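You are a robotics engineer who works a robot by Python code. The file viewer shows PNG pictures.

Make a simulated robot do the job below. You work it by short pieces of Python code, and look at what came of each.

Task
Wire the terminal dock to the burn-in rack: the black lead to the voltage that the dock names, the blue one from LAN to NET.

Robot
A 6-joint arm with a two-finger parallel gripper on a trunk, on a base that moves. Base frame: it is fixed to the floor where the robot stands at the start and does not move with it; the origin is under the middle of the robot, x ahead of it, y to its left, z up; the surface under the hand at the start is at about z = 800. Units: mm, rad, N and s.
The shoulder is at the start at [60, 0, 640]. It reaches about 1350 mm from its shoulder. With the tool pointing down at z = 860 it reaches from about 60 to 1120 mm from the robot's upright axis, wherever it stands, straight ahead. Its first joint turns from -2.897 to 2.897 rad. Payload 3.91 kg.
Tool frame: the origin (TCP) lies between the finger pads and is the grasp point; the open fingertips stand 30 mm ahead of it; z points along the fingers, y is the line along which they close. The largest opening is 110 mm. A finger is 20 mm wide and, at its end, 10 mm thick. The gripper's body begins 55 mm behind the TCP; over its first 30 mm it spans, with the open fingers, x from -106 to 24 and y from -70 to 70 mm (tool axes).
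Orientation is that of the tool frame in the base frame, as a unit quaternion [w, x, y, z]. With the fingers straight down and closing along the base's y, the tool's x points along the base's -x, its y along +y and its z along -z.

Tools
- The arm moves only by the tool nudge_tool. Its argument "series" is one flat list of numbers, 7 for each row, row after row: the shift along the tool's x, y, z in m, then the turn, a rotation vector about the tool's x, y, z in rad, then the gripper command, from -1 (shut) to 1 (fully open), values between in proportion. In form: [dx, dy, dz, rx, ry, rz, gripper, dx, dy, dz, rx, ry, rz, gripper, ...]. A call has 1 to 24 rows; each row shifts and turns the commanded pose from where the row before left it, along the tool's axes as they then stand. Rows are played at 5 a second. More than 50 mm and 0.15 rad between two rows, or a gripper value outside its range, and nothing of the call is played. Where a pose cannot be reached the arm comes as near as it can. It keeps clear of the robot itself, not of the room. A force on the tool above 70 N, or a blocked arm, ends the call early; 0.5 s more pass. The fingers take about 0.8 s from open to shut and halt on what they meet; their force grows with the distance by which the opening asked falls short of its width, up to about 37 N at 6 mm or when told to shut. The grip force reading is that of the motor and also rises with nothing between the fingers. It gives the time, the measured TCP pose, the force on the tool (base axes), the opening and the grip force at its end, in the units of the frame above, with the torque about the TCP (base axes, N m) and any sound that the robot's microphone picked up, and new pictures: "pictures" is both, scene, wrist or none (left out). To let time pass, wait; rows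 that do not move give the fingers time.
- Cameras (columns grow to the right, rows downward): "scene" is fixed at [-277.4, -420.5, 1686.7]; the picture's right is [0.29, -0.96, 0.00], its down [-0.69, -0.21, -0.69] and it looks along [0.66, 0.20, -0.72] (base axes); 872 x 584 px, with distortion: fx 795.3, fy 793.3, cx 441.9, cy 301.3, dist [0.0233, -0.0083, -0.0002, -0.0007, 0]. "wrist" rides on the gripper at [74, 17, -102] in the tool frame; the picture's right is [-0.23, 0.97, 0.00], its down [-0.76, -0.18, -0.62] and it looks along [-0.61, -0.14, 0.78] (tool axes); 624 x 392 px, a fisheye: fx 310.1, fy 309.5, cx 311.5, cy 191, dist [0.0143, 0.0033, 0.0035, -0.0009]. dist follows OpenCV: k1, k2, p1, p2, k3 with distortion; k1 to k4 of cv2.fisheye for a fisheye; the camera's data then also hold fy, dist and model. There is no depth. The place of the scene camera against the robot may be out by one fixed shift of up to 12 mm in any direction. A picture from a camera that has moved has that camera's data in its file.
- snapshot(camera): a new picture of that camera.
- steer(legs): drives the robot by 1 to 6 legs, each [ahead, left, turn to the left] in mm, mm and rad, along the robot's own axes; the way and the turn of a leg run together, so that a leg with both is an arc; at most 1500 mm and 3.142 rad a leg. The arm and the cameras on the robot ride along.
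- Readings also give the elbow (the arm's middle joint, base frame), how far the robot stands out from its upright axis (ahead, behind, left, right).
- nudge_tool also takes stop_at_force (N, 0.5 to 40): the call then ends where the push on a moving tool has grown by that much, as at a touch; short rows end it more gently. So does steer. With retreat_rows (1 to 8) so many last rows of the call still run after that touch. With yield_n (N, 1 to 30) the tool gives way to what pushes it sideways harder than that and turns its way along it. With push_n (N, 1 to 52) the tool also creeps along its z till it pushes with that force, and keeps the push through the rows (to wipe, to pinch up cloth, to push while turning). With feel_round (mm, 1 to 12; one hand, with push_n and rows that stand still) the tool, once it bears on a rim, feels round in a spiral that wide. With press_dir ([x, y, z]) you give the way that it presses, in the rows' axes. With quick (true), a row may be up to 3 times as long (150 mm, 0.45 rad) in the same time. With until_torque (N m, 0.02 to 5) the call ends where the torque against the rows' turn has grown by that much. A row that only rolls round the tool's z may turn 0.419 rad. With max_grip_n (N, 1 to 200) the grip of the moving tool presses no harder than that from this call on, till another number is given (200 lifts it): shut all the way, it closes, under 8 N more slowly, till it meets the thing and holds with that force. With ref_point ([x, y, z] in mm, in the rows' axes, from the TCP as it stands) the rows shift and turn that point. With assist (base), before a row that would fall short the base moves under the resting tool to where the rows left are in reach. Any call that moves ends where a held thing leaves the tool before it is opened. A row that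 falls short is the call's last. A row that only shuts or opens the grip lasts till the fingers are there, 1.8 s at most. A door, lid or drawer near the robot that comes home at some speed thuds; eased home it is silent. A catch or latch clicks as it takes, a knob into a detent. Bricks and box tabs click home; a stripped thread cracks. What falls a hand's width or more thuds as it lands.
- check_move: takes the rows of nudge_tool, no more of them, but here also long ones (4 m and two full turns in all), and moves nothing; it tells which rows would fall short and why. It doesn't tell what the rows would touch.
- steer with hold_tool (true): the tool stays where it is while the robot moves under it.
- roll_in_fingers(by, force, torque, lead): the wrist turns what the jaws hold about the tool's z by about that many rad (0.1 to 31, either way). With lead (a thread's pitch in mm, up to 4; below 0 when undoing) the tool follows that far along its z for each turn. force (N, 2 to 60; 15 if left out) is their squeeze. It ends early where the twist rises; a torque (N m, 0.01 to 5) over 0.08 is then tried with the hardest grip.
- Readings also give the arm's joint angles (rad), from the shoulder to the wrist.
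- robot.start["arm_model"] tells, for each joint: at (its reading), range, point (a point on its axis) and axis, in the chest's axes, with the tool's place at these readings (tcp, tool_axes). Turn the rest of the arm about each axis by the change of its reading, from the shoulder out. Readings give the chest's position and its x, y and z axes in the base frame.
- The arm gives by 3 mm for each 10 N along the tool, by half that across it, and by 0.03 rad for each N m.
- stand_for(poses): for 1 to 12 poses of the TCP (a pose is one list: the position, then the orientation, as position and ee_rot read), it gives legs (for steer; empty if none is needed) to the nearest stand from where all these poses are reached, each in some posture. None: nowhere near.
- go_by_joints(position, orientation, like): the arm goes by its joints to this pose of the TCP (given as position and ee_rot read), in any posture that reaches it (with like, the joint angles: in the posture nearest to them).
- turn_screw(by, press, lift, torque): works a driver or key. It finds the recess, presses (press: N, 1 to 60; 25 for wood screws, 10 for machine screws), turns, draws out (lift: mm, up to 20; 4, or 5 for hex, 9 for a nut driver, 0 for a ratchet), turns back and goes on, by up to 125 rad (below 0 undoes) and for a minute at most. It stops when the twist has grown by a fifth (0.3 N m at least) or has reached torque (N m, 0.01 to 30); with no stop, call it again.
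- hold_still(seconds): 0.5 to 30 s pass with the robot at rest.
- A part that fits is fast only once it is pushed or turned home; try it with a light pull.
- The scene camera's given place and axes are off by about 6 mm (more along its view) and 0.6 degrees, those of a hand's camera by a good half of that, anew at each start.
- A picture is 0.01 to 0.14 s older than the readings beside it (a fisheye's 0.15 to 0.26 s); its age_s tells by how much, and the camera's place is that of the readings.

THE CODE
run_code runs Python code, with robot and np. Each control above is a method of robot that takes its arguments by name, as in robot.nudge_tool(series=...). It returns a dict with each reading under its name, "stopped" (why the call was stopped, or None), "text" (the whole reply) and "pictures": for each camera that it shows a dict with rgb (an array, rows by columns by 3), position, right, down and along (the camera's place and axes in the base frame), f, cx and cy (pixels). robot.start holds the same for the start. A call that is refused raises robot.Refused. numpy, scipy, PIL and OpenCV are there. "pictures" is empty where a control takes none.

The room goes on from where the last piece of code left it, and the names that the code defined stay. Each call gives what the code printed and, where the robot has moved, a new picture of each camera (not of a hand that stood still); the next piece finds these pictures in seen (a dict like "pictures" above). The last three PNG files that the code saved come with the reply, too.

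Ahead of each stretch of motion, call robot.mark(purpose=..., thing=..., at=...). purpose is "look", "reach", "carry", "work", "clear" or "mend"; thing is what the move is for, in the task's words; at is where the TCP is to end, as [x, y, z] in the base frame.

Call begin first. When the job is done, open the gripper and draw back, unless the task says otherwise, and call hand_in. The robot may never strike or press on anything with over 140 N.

Request:
begin()

```text
The code runs in /workdir/runs/start0.
time: 0.0
position: [432.1, 162.4, 1118.5]
ee_rot: [-0.001, 0.0, 1.0, 0.0]
wrist_force: [-0.5, 0.0, 0.0]
ft_torque: [-0.02, -0.03, 0.04]
width: 109.9
grip_force: 0.0
joint angles: [-0.415, -0.307, 0.0, 1.77, 0.0, 1.679, 0.415]
elbow: [-62.4, -55.9, 1217.2]
robot x, y, heading: [2.0, 0.7, -0.006]
stands out: [542.0, 305.0, 305.0, 305.0]
chest position: [61.3, -0.1, 639.5]
chest axes: [[1.0, 0.0, -0.0014], [0.0, 1.0, -0.0002], [0.0014, 0.0002, 1.0]]
at 0 s; pictures: scene, wrist
```

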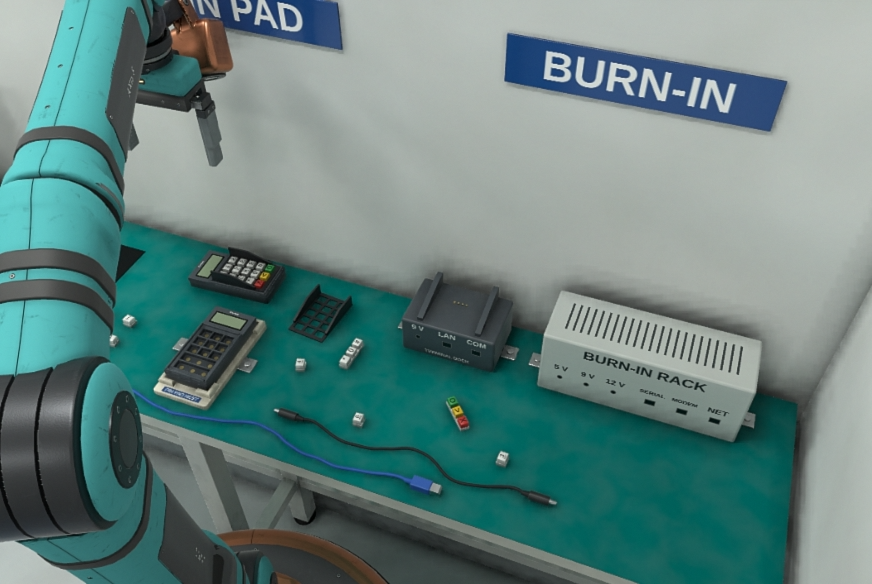

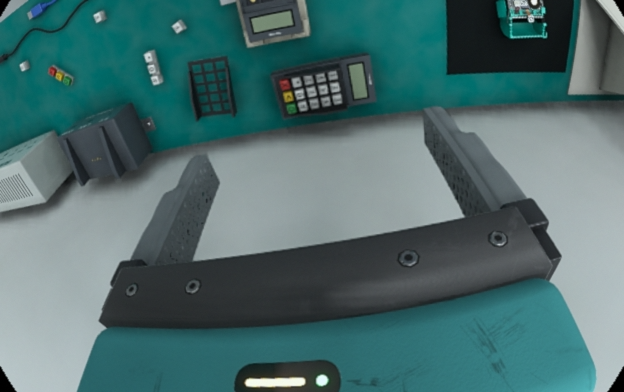

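```python
import numpy as np, cv2
from PIL import Image
s=robot.start
print(s.keys())
for k,v in s.items():
    if k not in('pictures',): print(k,v)
for c,p in s['pictures'].items():
    print(c,{k:v for k,v in p.items() if k!='rgb'})
def crop(rgb,box,sc,name):
    im=Image.fromarray(rgb).crop(box); im=im.resize((int(im.width*sc),int(im.height*sc)),Image.BICUBIC); im.save(name)
sc0=s['pictures']['scene']; wr0=s['pictures']['wrist']
crop(sc0['rgb'],(380,260,780,460),3.5,'a.png')
crop(sc0['rgb'],(100,340,580,530),3,'b.png')
crop(wr0['rgb'],(0,0,312,220),4,'c.png')
```

```text
dict_keys(['stopped', 'text', 'time', 'position', 'ee_rot', 'wrist_force', 'ft_torque', 'width', 'grip_force', 'joint angles', 'elbow', 'robot x, y, heading', 'stands out', 'chest position', 'chest axes', 'pictures', 'arm_model'])
stopped None
text time: 0.0
position: [432.1, 162.4, 1118.5]
ee_rot: [-0.001, 0.0, 1.0, 0.0]
wrist_force: [-0.5, 0.0, 0.0]
ft_torque: [-0.02, -0.03, 0.04]
width: 109.9
grip_force: 0.0
joint angles: [-0.415, -0.307, 0.0, 1.77, 0.0, 1.679, 0.415]
elbow: [-62.4, -55.9, 1217.2]
robot x, y, heading: [2.0, 0.7, -0.006]
stands out: [542.0, 305.0, 305.0, 305.0]
chest position: [61.3, -0.1, 639.5]
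chest axes: [[1.0, 0.0, -0.0014], [0.0, 1.0, -0.0002], [0.0014, 0.0002, 1.0]]
time 0.0
position [432.1, 162.4, 1118.5]
ee_rot [-0.001, 0.0, 1.0, 0.0]
wrist_force [-0.5, 0.0, 0.0]
ft_torque [-0.02, -0.03, 0.04]
width 109.9
grip_force 0.0
joint angles [-0.415, -0.307, 0.0, 1.77, 0.0, 1.679, 0.415]
elbow [-62.4, -55.9, 1217.2]
robot x, y, heading [2.0, 0.7, -0.006]
stands out [542.0, 305.0, 305.0, 305.0]
chest position [61.3, -0.1, 639.5]
chest axes [[1.0, 0.0, -0.0014], [0.0, 1.0, -0.0002], [0.0014, 0.0002, 1.0]]
arm_model {'at': [-0.41504, -0.30753, 0.0, 1.76941, -0.00035, 1.67936, 0.41504], 'range': [[-2.86234, 2.86234], [-1.46608, 2.05949], [0.0, 0.0], [0.03491, 2.56563], [-2.86234, 2.86234], [-2.00713, 2.00713], [-3.00197, 3.00197]], 'point': [[-0.7, -0.1, -149.4], [-0.9, -0.1, 0.6], [-50.4, -21.9, 170.0], [-125.7, -54.9, 579.4], [28.9, 13.3, 644.6], [367.3, 162.4, 685.6], [367.5, 162.4, 615.6]], 'axis': [[0.0014, 0.0002, -1.0], [-0.4033, 0.9151, -0.0004], [0.0, 0.0, 0.0], [-0.4033, 0.9151, -0.0004], [0.9095, 0.4009, 0.1102], [-0.4032, 0.9151, -0.0008], [0.002, 0.0, -1.0]], 'slides': [False, False, False, False, False, False, False], 'tcp': [367.7, 162.4, 480.6], 'tool_axes': [[-1.0, 0.0, -0.002], [0.0, 1.0, 0.0], [0.002, 0.0, -1.0]]}
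scene {'position': array([-277.4, -420.5, 1686.7]), 'right': array([ 0.2948, -0.9556,  0.    ]), 'down': array([-0.6912, -0.2132, -0.6905]), 'along': array([ 0.6598,  0.2036, -0.7234]), 'f': 795.3, 'cx': 441.9, 'cy': 301.3, 'fy': 793.3, 'dist': array([ 0.0233, -0.0083, -0.0002, -0.0007,  0.    ]), 'model': 'radial', 'age_s': 0.109}
wrist {'position': array([ 356. ,  181.3, 1219.6]), 'right': array([ 2.276e-01,  9.737e-01, -2.000e-04]), 'down': array([ 0.7612, -0.1778,  0.6237]), 'along': array([ 0.6073, -0.1421, -0.7817]), 'f': 310.1, 'cx': 311.5, 'cy': 191.0, 'fy': 309.5, 'dist': array([ 0.0143,  0.0033,  0.0035, -0.0009]), 'model': 'fisheye', 'age_s': 0.254}
at 0 s; pictures: a.png, b.png, c.png
```

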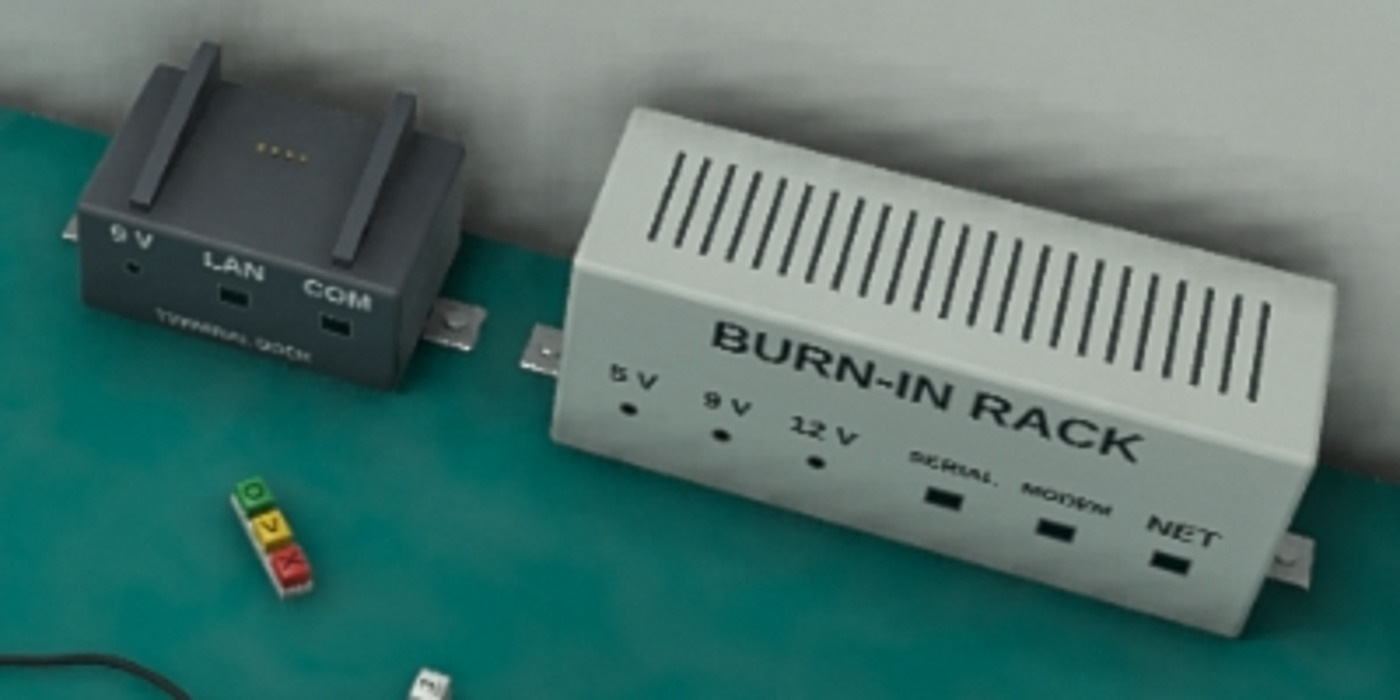

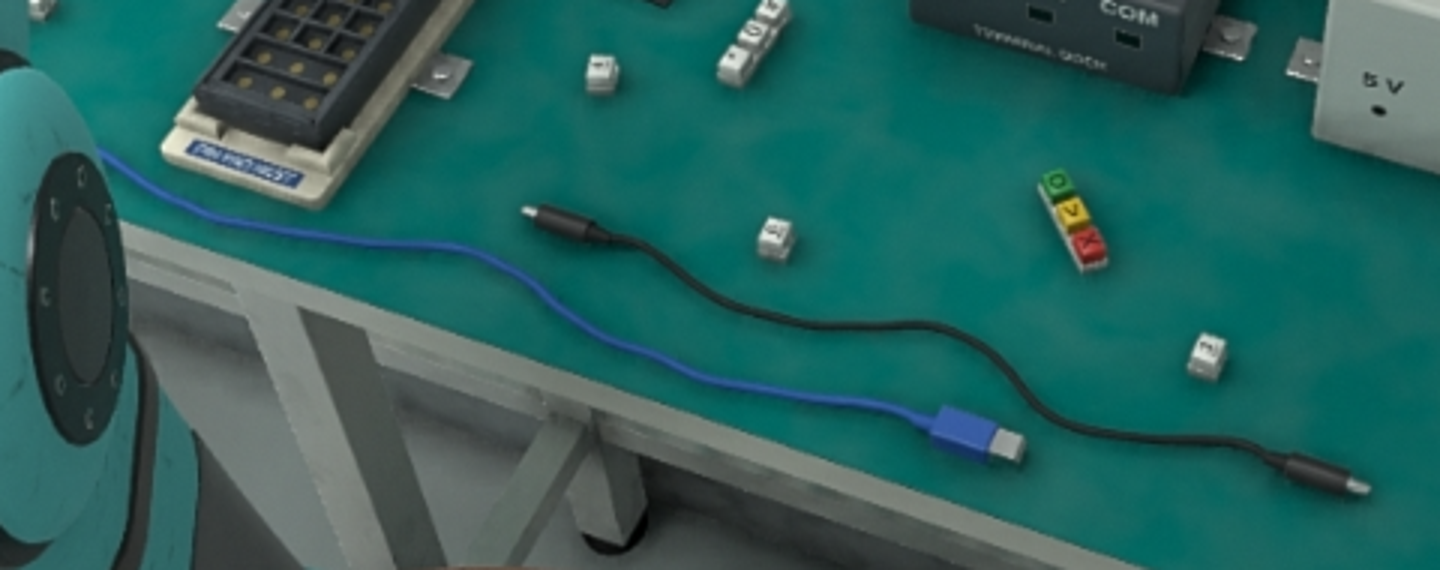

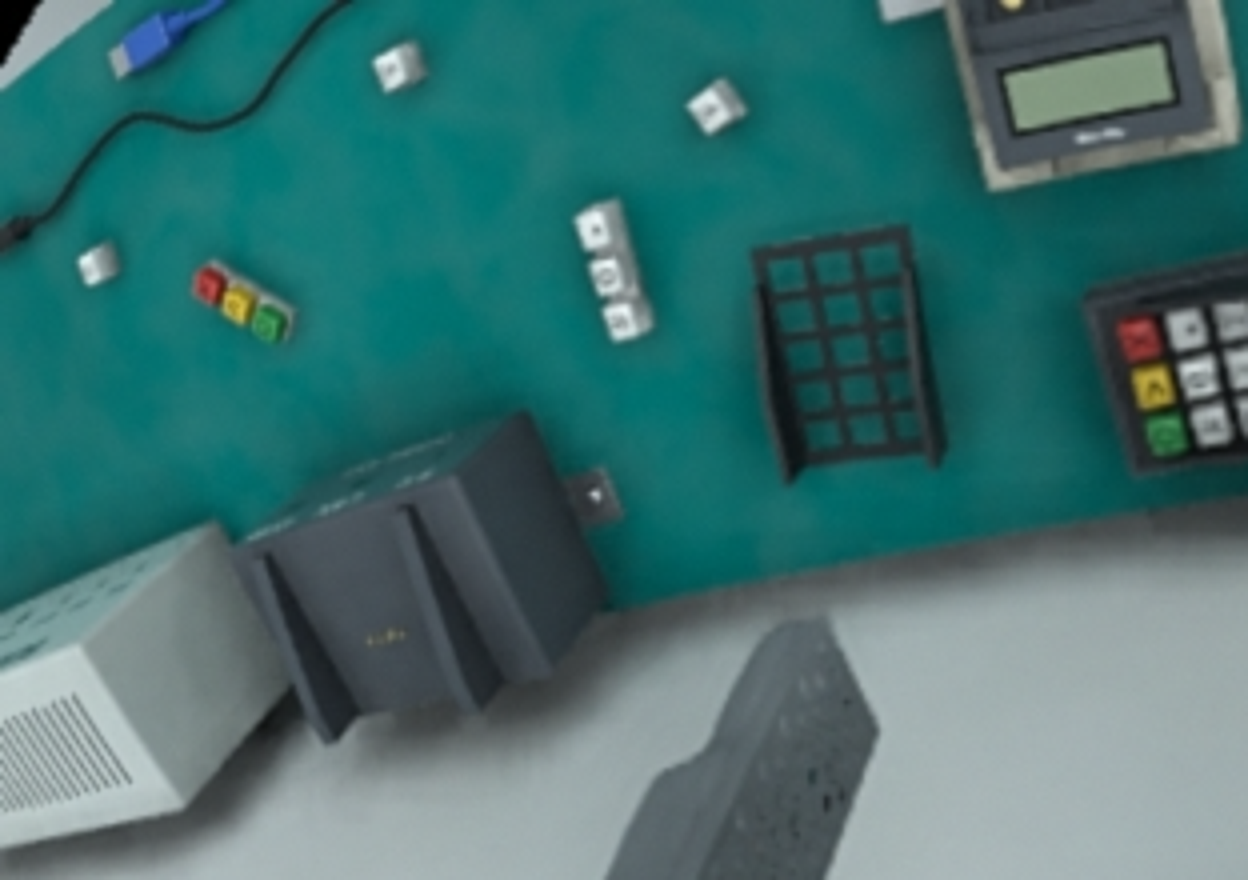

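```python
from scipy.spatial.transform import Rotation as Rot
def K(p): return np.array([[p['f'],0,p['cx']],[0,p['fy'],p['cy']],[0,0,1.]])
def Rc(p): 
    M=np.stack([p['right'],p['down'],p['along']],1); u,_,vt=np.linalg.svd(M); return u@vt
def ray(p,u,v):
    pt=np.array([[[u,v]]],float)
    if p['model']=='fisheye': n=cv2.fisheye.undistortPoints(pt,K(p),np.array(p['dist'],float))[0,0]
    else: n=cv2.undistortPoints(pt,K(p),np.array(p['dist'],float))[0,0]
    d=Rc(p)@np.array([n[0],n[1],1]); return np.array(p['position'],float),d/np.linalg.norm(d)
def proj(p,X):
    X=np.atleast_2d(np.array(X,float)); c=(X-p['position'])@Rc(p)
    if p['model']=='fisheye': return cv2.fisheye.projectPoints(c[None],np.zeros(3),np.zeros(3),K(p),np.array(p['dist'],float))[0][0]
    return cv2.projectPoints(c,np.zeros(3),np.zeros(3),K(p),np.array(p['dist'],float))[0][:,0]
def onz(p,u,v,z):
    o,d=ray(p,u,v); return o+d*(z-o[2])/d[2]
def onplane(p,u,v,P,n):
    o,d=ray(p,u,v); return o+d*np.dot(np.array(P)-o,n)/np.dot(d,n)
def tri(rays):
    A=np.zeros((3,3));b=np.zeros(3)
    for o,d in rays:
        M=np.eye(3)-np.outer(d,d);A+=M;b+=M@o
    X=np.linalg.solve(A,b)
    return X,[float(np.linalg.norm(np.cross(X-o,d))) for o,d in rays]
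def avg(cam,n=8):
    ims=[]
    for i in range(n):
        r=robot.snapshot(camera=cam); p=r['pictures'][cam]; ims.append(p['rgb'].astype(float))
    p=dict(p); p['rgbf']=np.mean(ims,0); p['rgb']=np.clip(np.mean(ims,0)+.5,0,255).astype(np.uint8); return p
np.set_printoptions(precision=2,suppress=True)
S0=avg('scene',10); W0=avg('wrist',6)
from PIL import ImageDraw
def cropg(p,box,sc,name,step=10,pts=None,gain=1.0,gamma=1.0):
    rgb=p['rgbf'] if 'rgbf' in p else p['rgb'].astype(float)
    x0,y0,x1,y1=box
    a=rgb[y0:y1,x0:x1]
    a=cv2.resize(a,None,fx=sc,fy=sc,interpolation=cv2.INTER_CUBIC)
    a=255*np.clip(a*gain/255,0,1)**gamma
    im=Image.fromarray(a.astype(np.uint8)); d=ImageDraw.Draw(im)
    if step:
        for x in range((x0//step+1)*step,x1,step):
            X=(x-x0+.5)*sc; d.line([X,0,X,6],fill=(255,255,0)); d.text((X+2,6),str(x),fill=(255,255,0))
        for y in range((y0//step+1)*step,y1,step):
            Y=(y-y0+.5)*sc; d.line([0,Y,6,Y],fill=(255,255,0)); d.text((8,Y-5),str(y),fill=(255,255,0))
    if pts is not None:
        for u,v in pts:
            X=(u-x0+.5)*sc;Y=(v-y0+.5)*sc; d.ellipse([X-2,Y-2,X+2,Y+2],fill=(255,0,0))
    im.save(name)
cropg(S0,(395,265,535,380),9,'a.png',gamma=.7)
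cropg(S0,(525,280,770,450),5.5,'b.png')
print(robot.snapshot(camera='scene')['text'])
```

```text
taken
at 0 s; pictures: a.png, b.png
```

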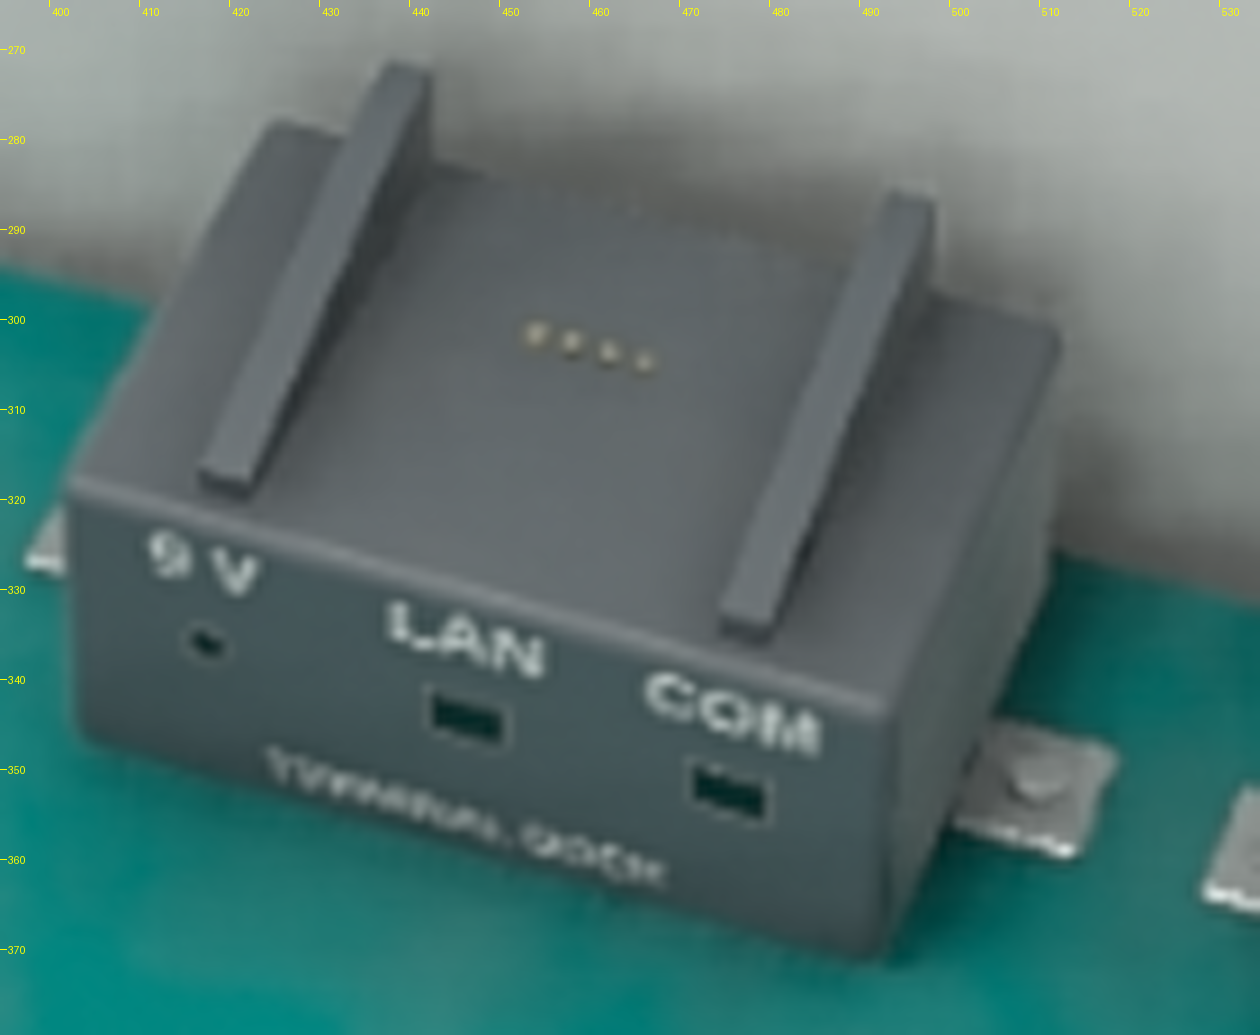

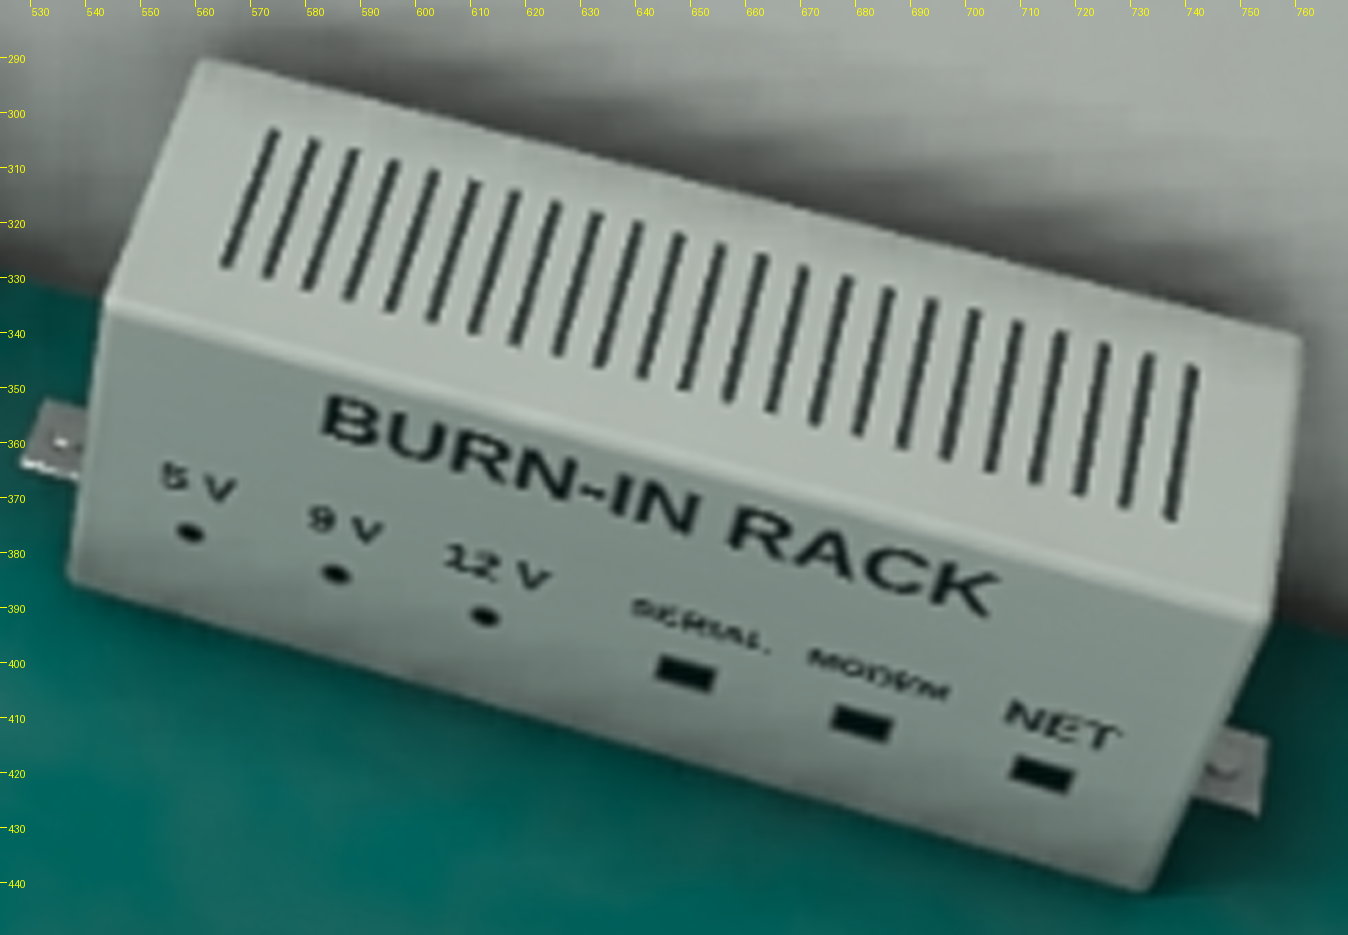

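```python
# table height check by triangulation
def w(u,v): return (u/4-.5+0.125,v/4-.5+0.125)
pairs={'key1':((300,362.5),w(712,108)),'key2':((358,417.5),w(395,68)),'key3':((502.5,456),w(94,266)),'yellow':((457,409.5),w(235,306)),'bluetip':((437,487.5),w(122,62)),'pins':((460,303),w(385,637))}
for k,(a,b) in pairs.items(): print(k,tri([ray(S0,*a),ray(W0,*b)]))
Z=800
for k,(u,v) in dict(dockBL=(403,346.5),dockBR=(493,372),rackBL=(537,385),rackBR=(733,442),edge1=(145,415),edge2=(570,565),back1=(395,294),back2=(790,402)).items(): print(k,onz(S0,u,v,Z))
dBL=onz(S0,403,346.5,Z);dBR=onz(S0,493,372,Z);rBL=onz(S0,537,385,Z);rBR=onz(S0,733,442,Z)
def nrm(a,b): d=b-a; n=np.array([-d[1],d[0],0]); return n/np.linalg.norm(n)
print(nrm(dBL,dBR),nrm(rBL,rBR))
for k,(u,v) in dict(d9=(417.5,336),lan=(446.3,344.3),com=(475.5,352.3),topL=(402.5,318),topR=(493,342.5)).items(): print(k,onplane(S0,u,v,dBL,nrm(dBL,dBR)))
for k,(u,v) in dict(r5=(559,376.3),r9=(585.5,383.8),r12=(612.5,391.5),ser=(649,402),mod=(681,411),net=(714,420.3),topL=(543.5,334),topR=(755.5,391)).items(): print(k,onplane(S0,u,v,rBL,nrm(rBL,rBR)))
# top view
def topview(p,xr,yr,z,sc,name,gamma=1):
    xs=np.arange(xr[1],xr[0],-1/sc); ys=np.arange(yr[1],yr[0],-1/sc)
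    X,Y=np.meshgrid(xs,ys,indexing='ij'); P=np.stack([X,Y,np.full_like(X,z)],-1).reshape(-1,3)
    uv=proj(p,P).reshape(len(xs),len(ys),2).astype(np.float32)
    behind=(((P-p['position'])@Rc(p))[:,2]<=0).reshape(len(xs),len(ys)); uv[behind]=-10
    rgb=(p['rgbf'] if 'rgbf' in p else p['rgb']).astype(np.float32)
    a=cv2.remap(rgb,uv[...,0],uv[...,1],cv2.INTER_CUBIC); a=255*np.clip(a/255,0,1)**gamma
    im=Image.fromarray(a.astype(np.uint8)); d=ImageDraw.Draw(im)
    st=50 if (yr[1]-yr[0])>300 else 10
    for x in range(int(np.ceil(xr[0]/st))*st,int(xr[1]),st):
        r=(xr[1]-x)*sc; d.line([0,r,8,r],fill=(255,255,0)); d.text((10,r-5),str(x),fill=(255,255,0))
        for y in range(int(np.ceil(yr[0]/st))*st,int(yr[1]),st):
            c=(yr[1]-y)*sc; d.point([c,r],fill=(255,255,0))
    for y in range(int(np.ceil(yr[0]/st))*st,int(yr[1]),st):
        c=(yr[1]-y)*sc; d.line([c,0,c,8],fill=(255,255,0)); d.text((c+2,8),str(y),fill=(255,255,0))
    im.save(name); return a
topview(S0,(250,720),(-720,350),804,1.4,'a.png');
cropg(S0,(260,395,320,435),14,'b.png')
cropg(S0,(395,460,570,520),8,'c.png')
```

```text
key1 (array([360.66,  -9.66, 793.31]), [0.7638218028184205, 0.7638218028183401])
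key2 (array([ 293.59, -125.65,  795.5 ]), [0.7121994863758246, 0.7121994863758421])
key3 (array([ 290.58, -328.26,  797.74]), [0.5662179036614311, 0.5662179036613949])
yellow (array([ 343.69, -251.38,  799.81]), [1.3507332335213653, 1.3507332335213145])
bluetip (array([ 222.46, -259.92,  794.69]), [0.13889566932321615, 0.13889566932324315])
pins (array([ 491.85, -212.21,  852.48]), [2.9913731943791597, 2.9913731943790265])
dockBL [ 427.14 -143.62  800.  ]
dockBR [ 419.8  -281.35  800.  ]
rackBL [ 415.46 -346.06  800.  ]
rackBR [ 399.21 -612.37  800.  ]
edge1 [209.68 149.48 800.  ]
edge2 [ 167.68 -439.79  800.  ]
back1 [524.93 -96.65 800.  ]
back2 [ 489.24 -683.22  800.  ]
[ 1.   -0.05  0.  ] [ 1.   -0.06  0.  ]
d9 [ 425.89 -167.12  832.64]
lan [ 423.56 -210.73  832.04]
com [ 421.25 -254.14  832.34]
topL [ 427.05 -145.25  862.45]
topR [ 419.96 -278.28  863.09]
r5 [ 413.75 -374.16  832.21]
r9 [ 411.51 -410.87  832.36]
r12 [ 409.26 -447.63  832.39]
ser [ 406.29 -496.35  832.26]
mod [ 403.75 -538.03  832.56]
net [ 401.18 -580.11  832.83]
topL [ 415.52 -345.17  907.97]
topR [ 399.31 -610.8   909.67]
at 0 s; pictures: a.png, b.png, c.png
```

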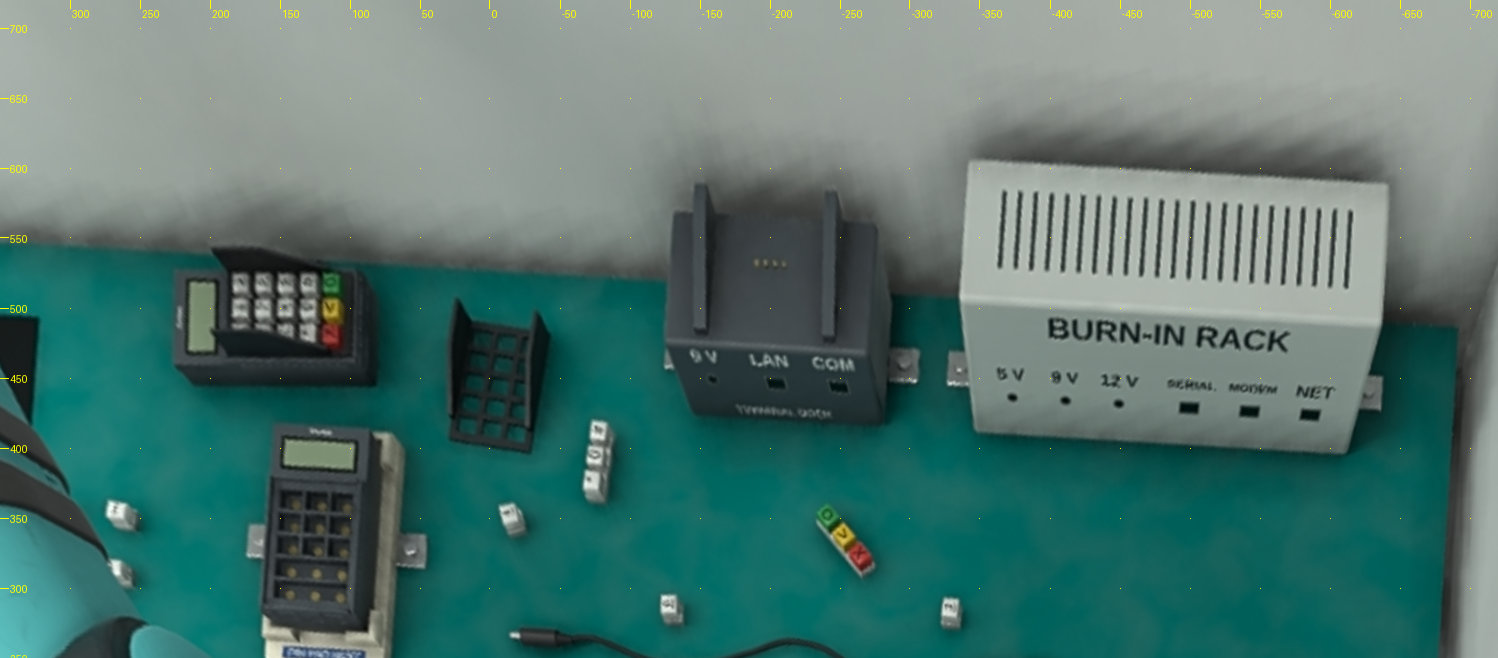

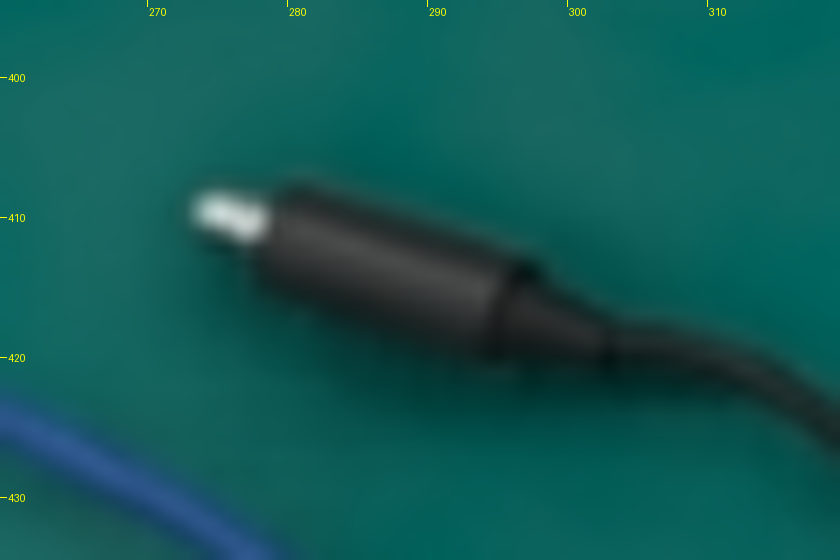

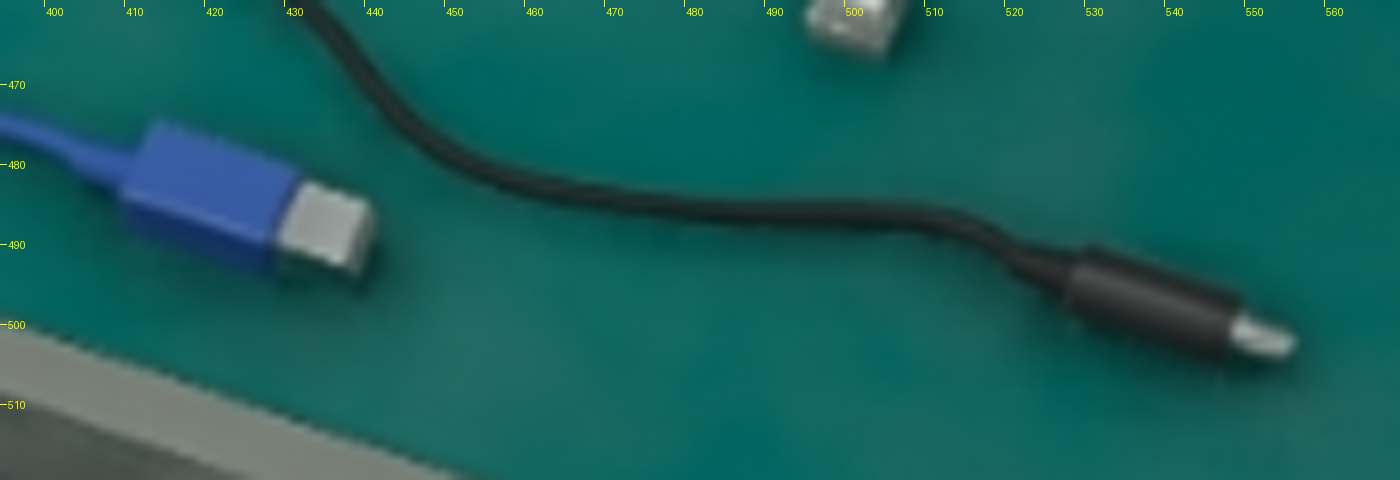

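```python
topview(S0,(100,600),(-760,400),796,1.3,'a.png');
topview(W0,(100,600),(-560,600),796,1.3,'b.png');
cropg(S0,(0,0,872,584),1.7,'c.png',step=50,gamma=.8)
```

```text
at 0 s; pictures: a.png, b.png, c.png
```

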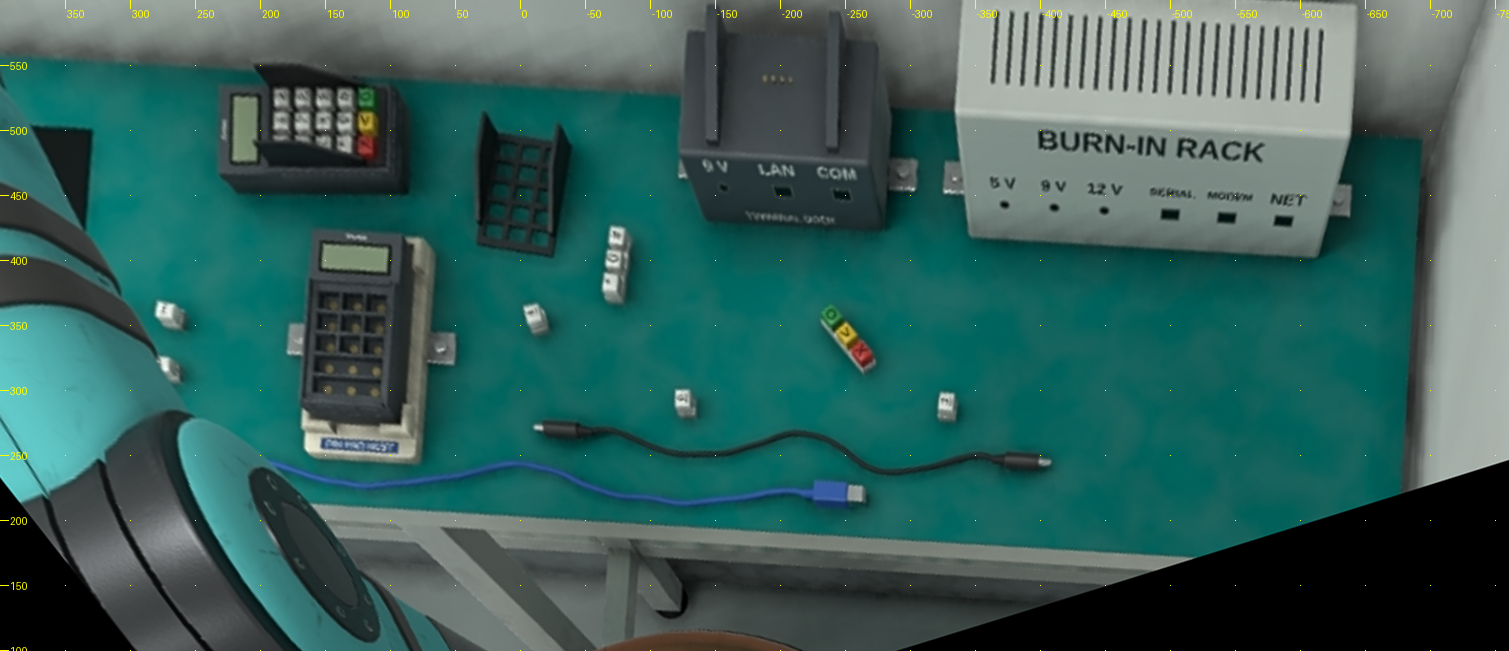

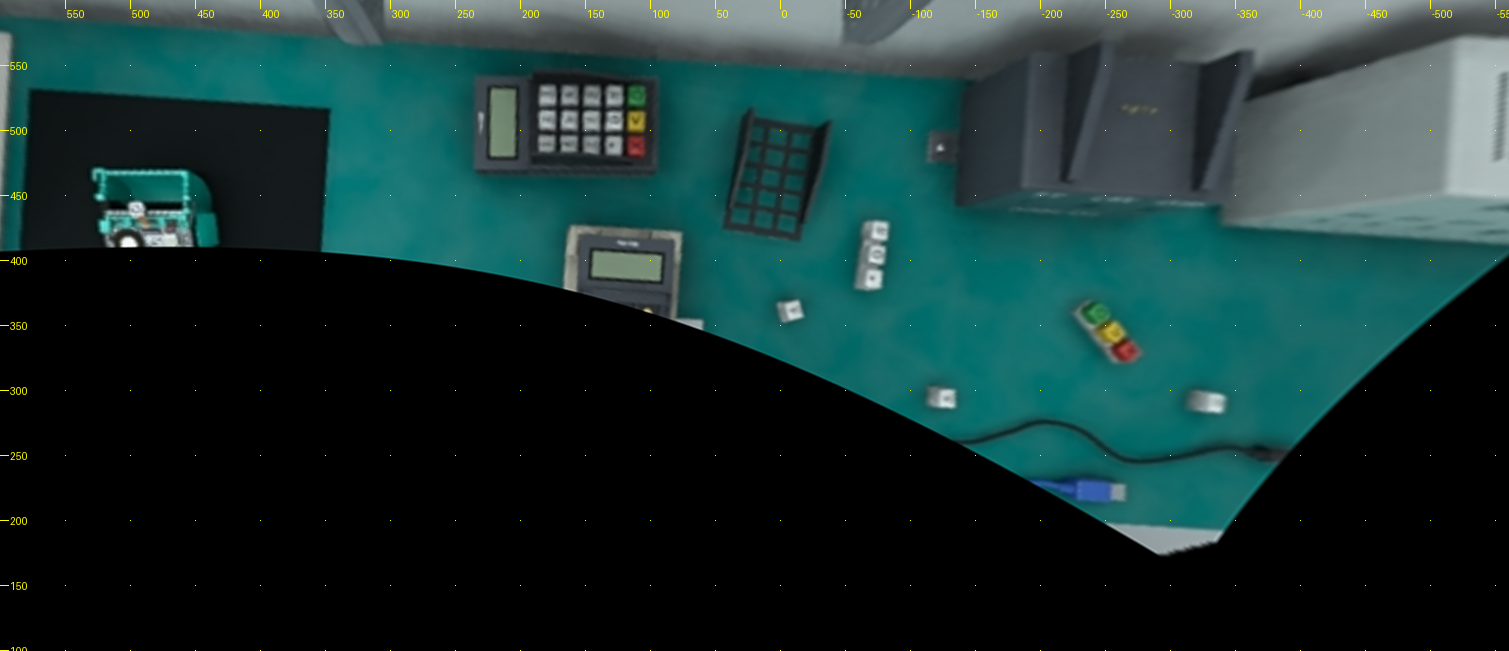

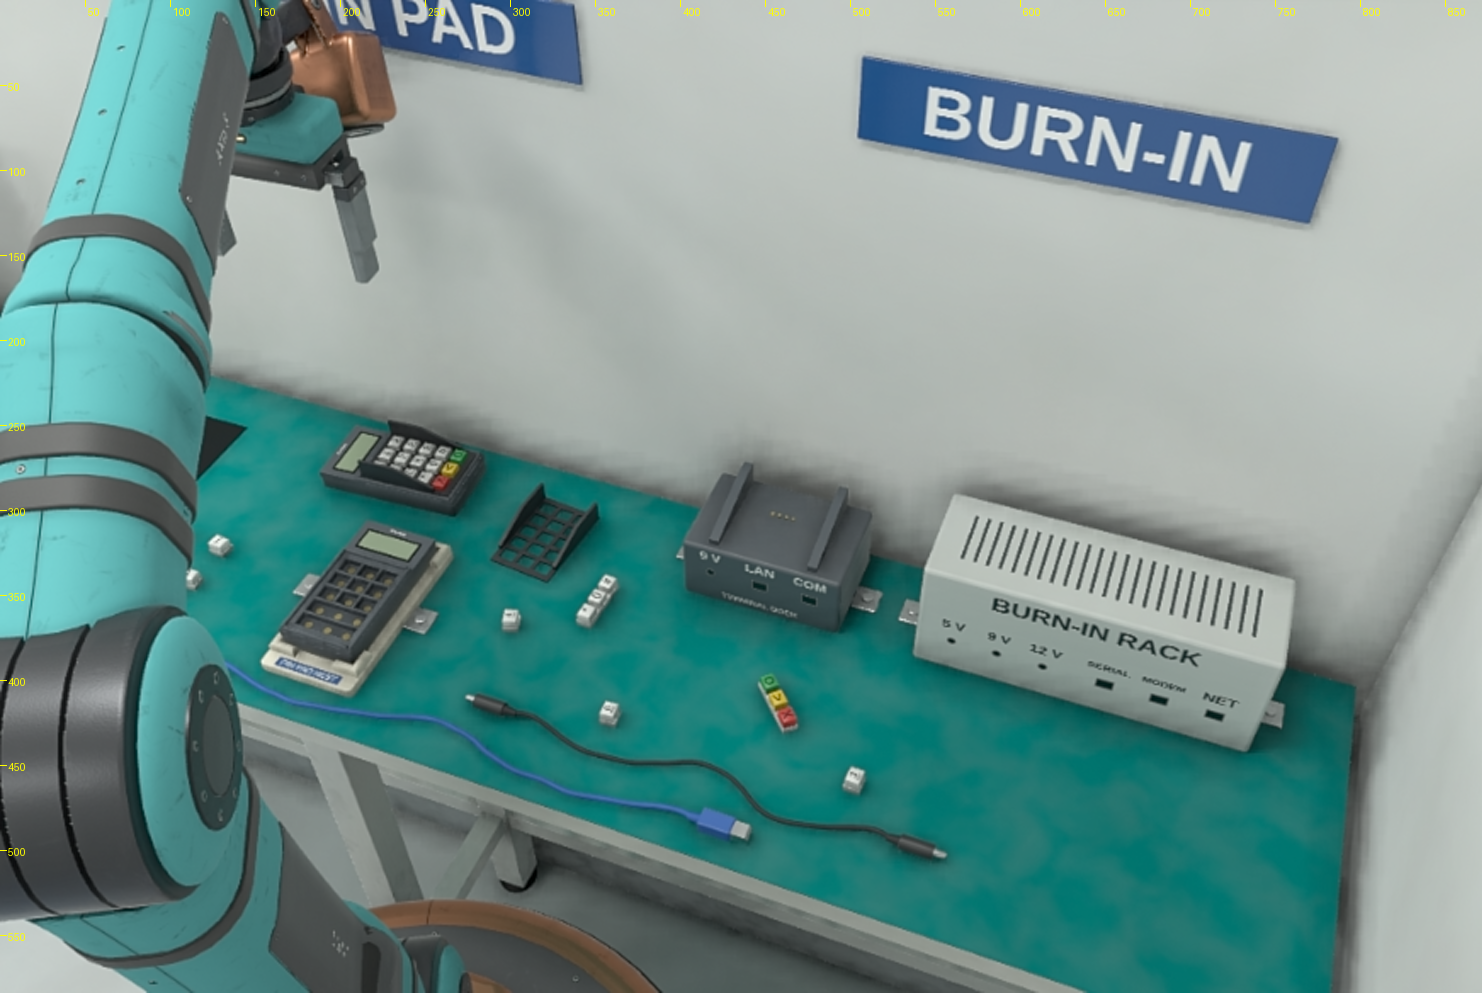

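```python
from scipy.optimize import least_squares
am=s['arm_model']; q0=np.array(am['at']); CH=np.array(s['chest position']); CA=np.array(s['chest axes']).T
def fk(q,ch=None):
    ch=CH if ch is None else ch
    T=np.eye(4); pts=[]
    for i in range(7):
        p=np.array(am['point'][i]); a=np.array(am['axis'][i])
        pts.append(ch+CA@(T[:3,:3]@p+T[:3,3]))
        if np.linalg.norm(a)<.5: continue
        R=Rot.from_rotvec(a/np.linalg.norm(a)*(q[i]-q0[i])).as_matrix(); M=np.eye(4); M[:3,:3]=R; M[:3,3]=p-R@p; T=T@M
    return ch+CA@(T[:3,:3]@np.array(am['tcp'])+T[:3,3]), CA@T[:3,:3]@np.array(am['tool_axes']).T, np.array(pts)
def ik(P,R,qi=None,ch=None):
    qi=q0 if qi is None else qi
    def f(q):
        p,r,_=fk(q,ch); return np.r_[p-P,300*Rot.from_matrix(r@R.T).as_rotvec(),q[2]]
    r=least_squares(f,qi); return r.x,r.cost
R0=np.diag([-1.,1,-1])
def ori(yaw,tilt): return Rot.from_euler('z',yaw,degrees=True).as_matrix()@Rot.from_euler('y',-tilt,degrees=True).as_matrix()@R0
def q2R(q): return Rot.from_quat([q[1],q[2],q[3],q[0]]).as_matrix()
def R2q(R): x=Rot.from_matrix(R).as_quat(); return [x[3],x[0],x[1],x[2]]
print(ori(0,20)); print(fk(q0)[0])
poses={'A':([274,-40,820],ori(88,20)),'dock9':([410,-163,848],ori(-3.3,20)),'B':([248,-378,820],ori(-92,20)),'rack9':([395,-410,848],ori(-3.3,20)),'C':([223,-228,820],ori(-92,20)),'net':([385,-580,848],ori(-3.3,20)),'D':([230,-130,820],ori(88,20)),'lan':([408,-208,848],ori(-3.3,20))}
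for k,(P,R) in poses.items():
    q,c=ik(np.array(P,float),R); print(k,q,round(c,3),fk(q)[2][3], robot.stand_for(poses=[list(map(float,P))+list(map(float,R2q(R)))])['text'])
print(am['range'])
pts=fk(q0)[2]
ex=[pts[1]+(pts[3]-pts[1])*t for t in np.linspace(0,1,11)]
cropg(S0,(0,0,436,584),2,'a.png',step=50,pts=np.r_[proj(S0,pts),proj(S0,ex),proj(S0,[[432.1,162.4-60,1088.5],[432.1,162.4+60,1088.5]])],gamma=.7)
print(proj(S0,ex)); print(np.array(ex))
cropg(W0,(0,0,624,392),2.4,'b.png',step=20,pts=proj(W0,[[432.1+dx,162.4+dy,1088.5] for dx in(-10,10) for dy in(-65,-55,55,65)]))
cropg(S0,(110,0,260,180),6,'c.png',step=10,pts=proj(S0,[[432.1+dx,162.4+dy,1088.5] for dx in(-10,10) for dy in(-65,-55,55,65)]),gamma=.7)
```

```text
[[-0.94  0.    0.34]
 [ 0.    1.    0.  ]
 [-0.34  0.   -0.94]]
[ 429.67  162.4  1119.55]
A [ 0.48 -0.59  0.    2.51  0.32  1.38 -2.1 ] 0.0 [-198.3   134.15 1158.37] legs: []
dock9 [ 0.52 -0.43  0.    2.38  0.2   0.89 -0.56] 0.0 [-117.42  100.63 1198.48] legs: []
B [ 1.02 -0.33 -0.    2.36 -0.26  0.83  0.74] 0.0 [ -17.65  126.08 1215.89] legs: []
rack9 [ 0.99 -0.13  0.    2.14  0.35  0.94 -1.11] 0.0 [  44.21   24.54 1234.  ] legs: []
C [ 0.76 -0.61 -0.    2.52 -0.31  1.01  0.98] 0.0 [-158.66  209.04 1151.76] legs: []
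net [ 1.15  0.11  0.    1.88  0.37  1.01 -1.27] 0.0 [ 105.66 -102.58 1224.11] legs: []
D [ 0.87 -0.54  0.    2.49  0.23  1.46 -2.47] 0.0 [-109.69  202.91 1172.44] legs: []
lan [ 0.63 -0.38  0.    2.35  0.24  0.9  -0.7 ] 0.0 [ -83.89  105.58 1207.17] legs: []
[[-2.86234, 2.86234], [-1.46608, 2.05949], [0.0, 0.0], [0.03491, 2.56563], [-2.86234, 2.86234], [-2.00713, 2.00713], [-3.00197, 3.00197]]
[[215.23 600.23]
 [205.03 591.55]
 [193.75 581.94]
 [181.19 571.26]
 [167.14 559.32]
 [151.3  545.87]
 [133.31 530.61]
 [112.69 513.15]
 [ 88.82 492.96]
 [ 60.87 469.35]
 [ 27.69 441.36]]
[[  60.4    -0.2   640.1 ]
 [  48.     -5.67  698.  ]
 [  35.6   -11.14  755.9 ]
 [  23.2   -16.61  813.8 ]
 [  10.8   -22.07  871.7 ]
 [  -1.59  -27.54  929.59]
 [ -13.99  -33.01  987.49]
 [ -26.39  -38.48 1045.39]
 [ -38.79  -43.95 1103.29]
 [ -51.19  -49.42 1161.19]
 [ -63.59  -54.88 1219.09]]
at 0 s; pictures: scene, wrist, a.png, b.png, c.png
```

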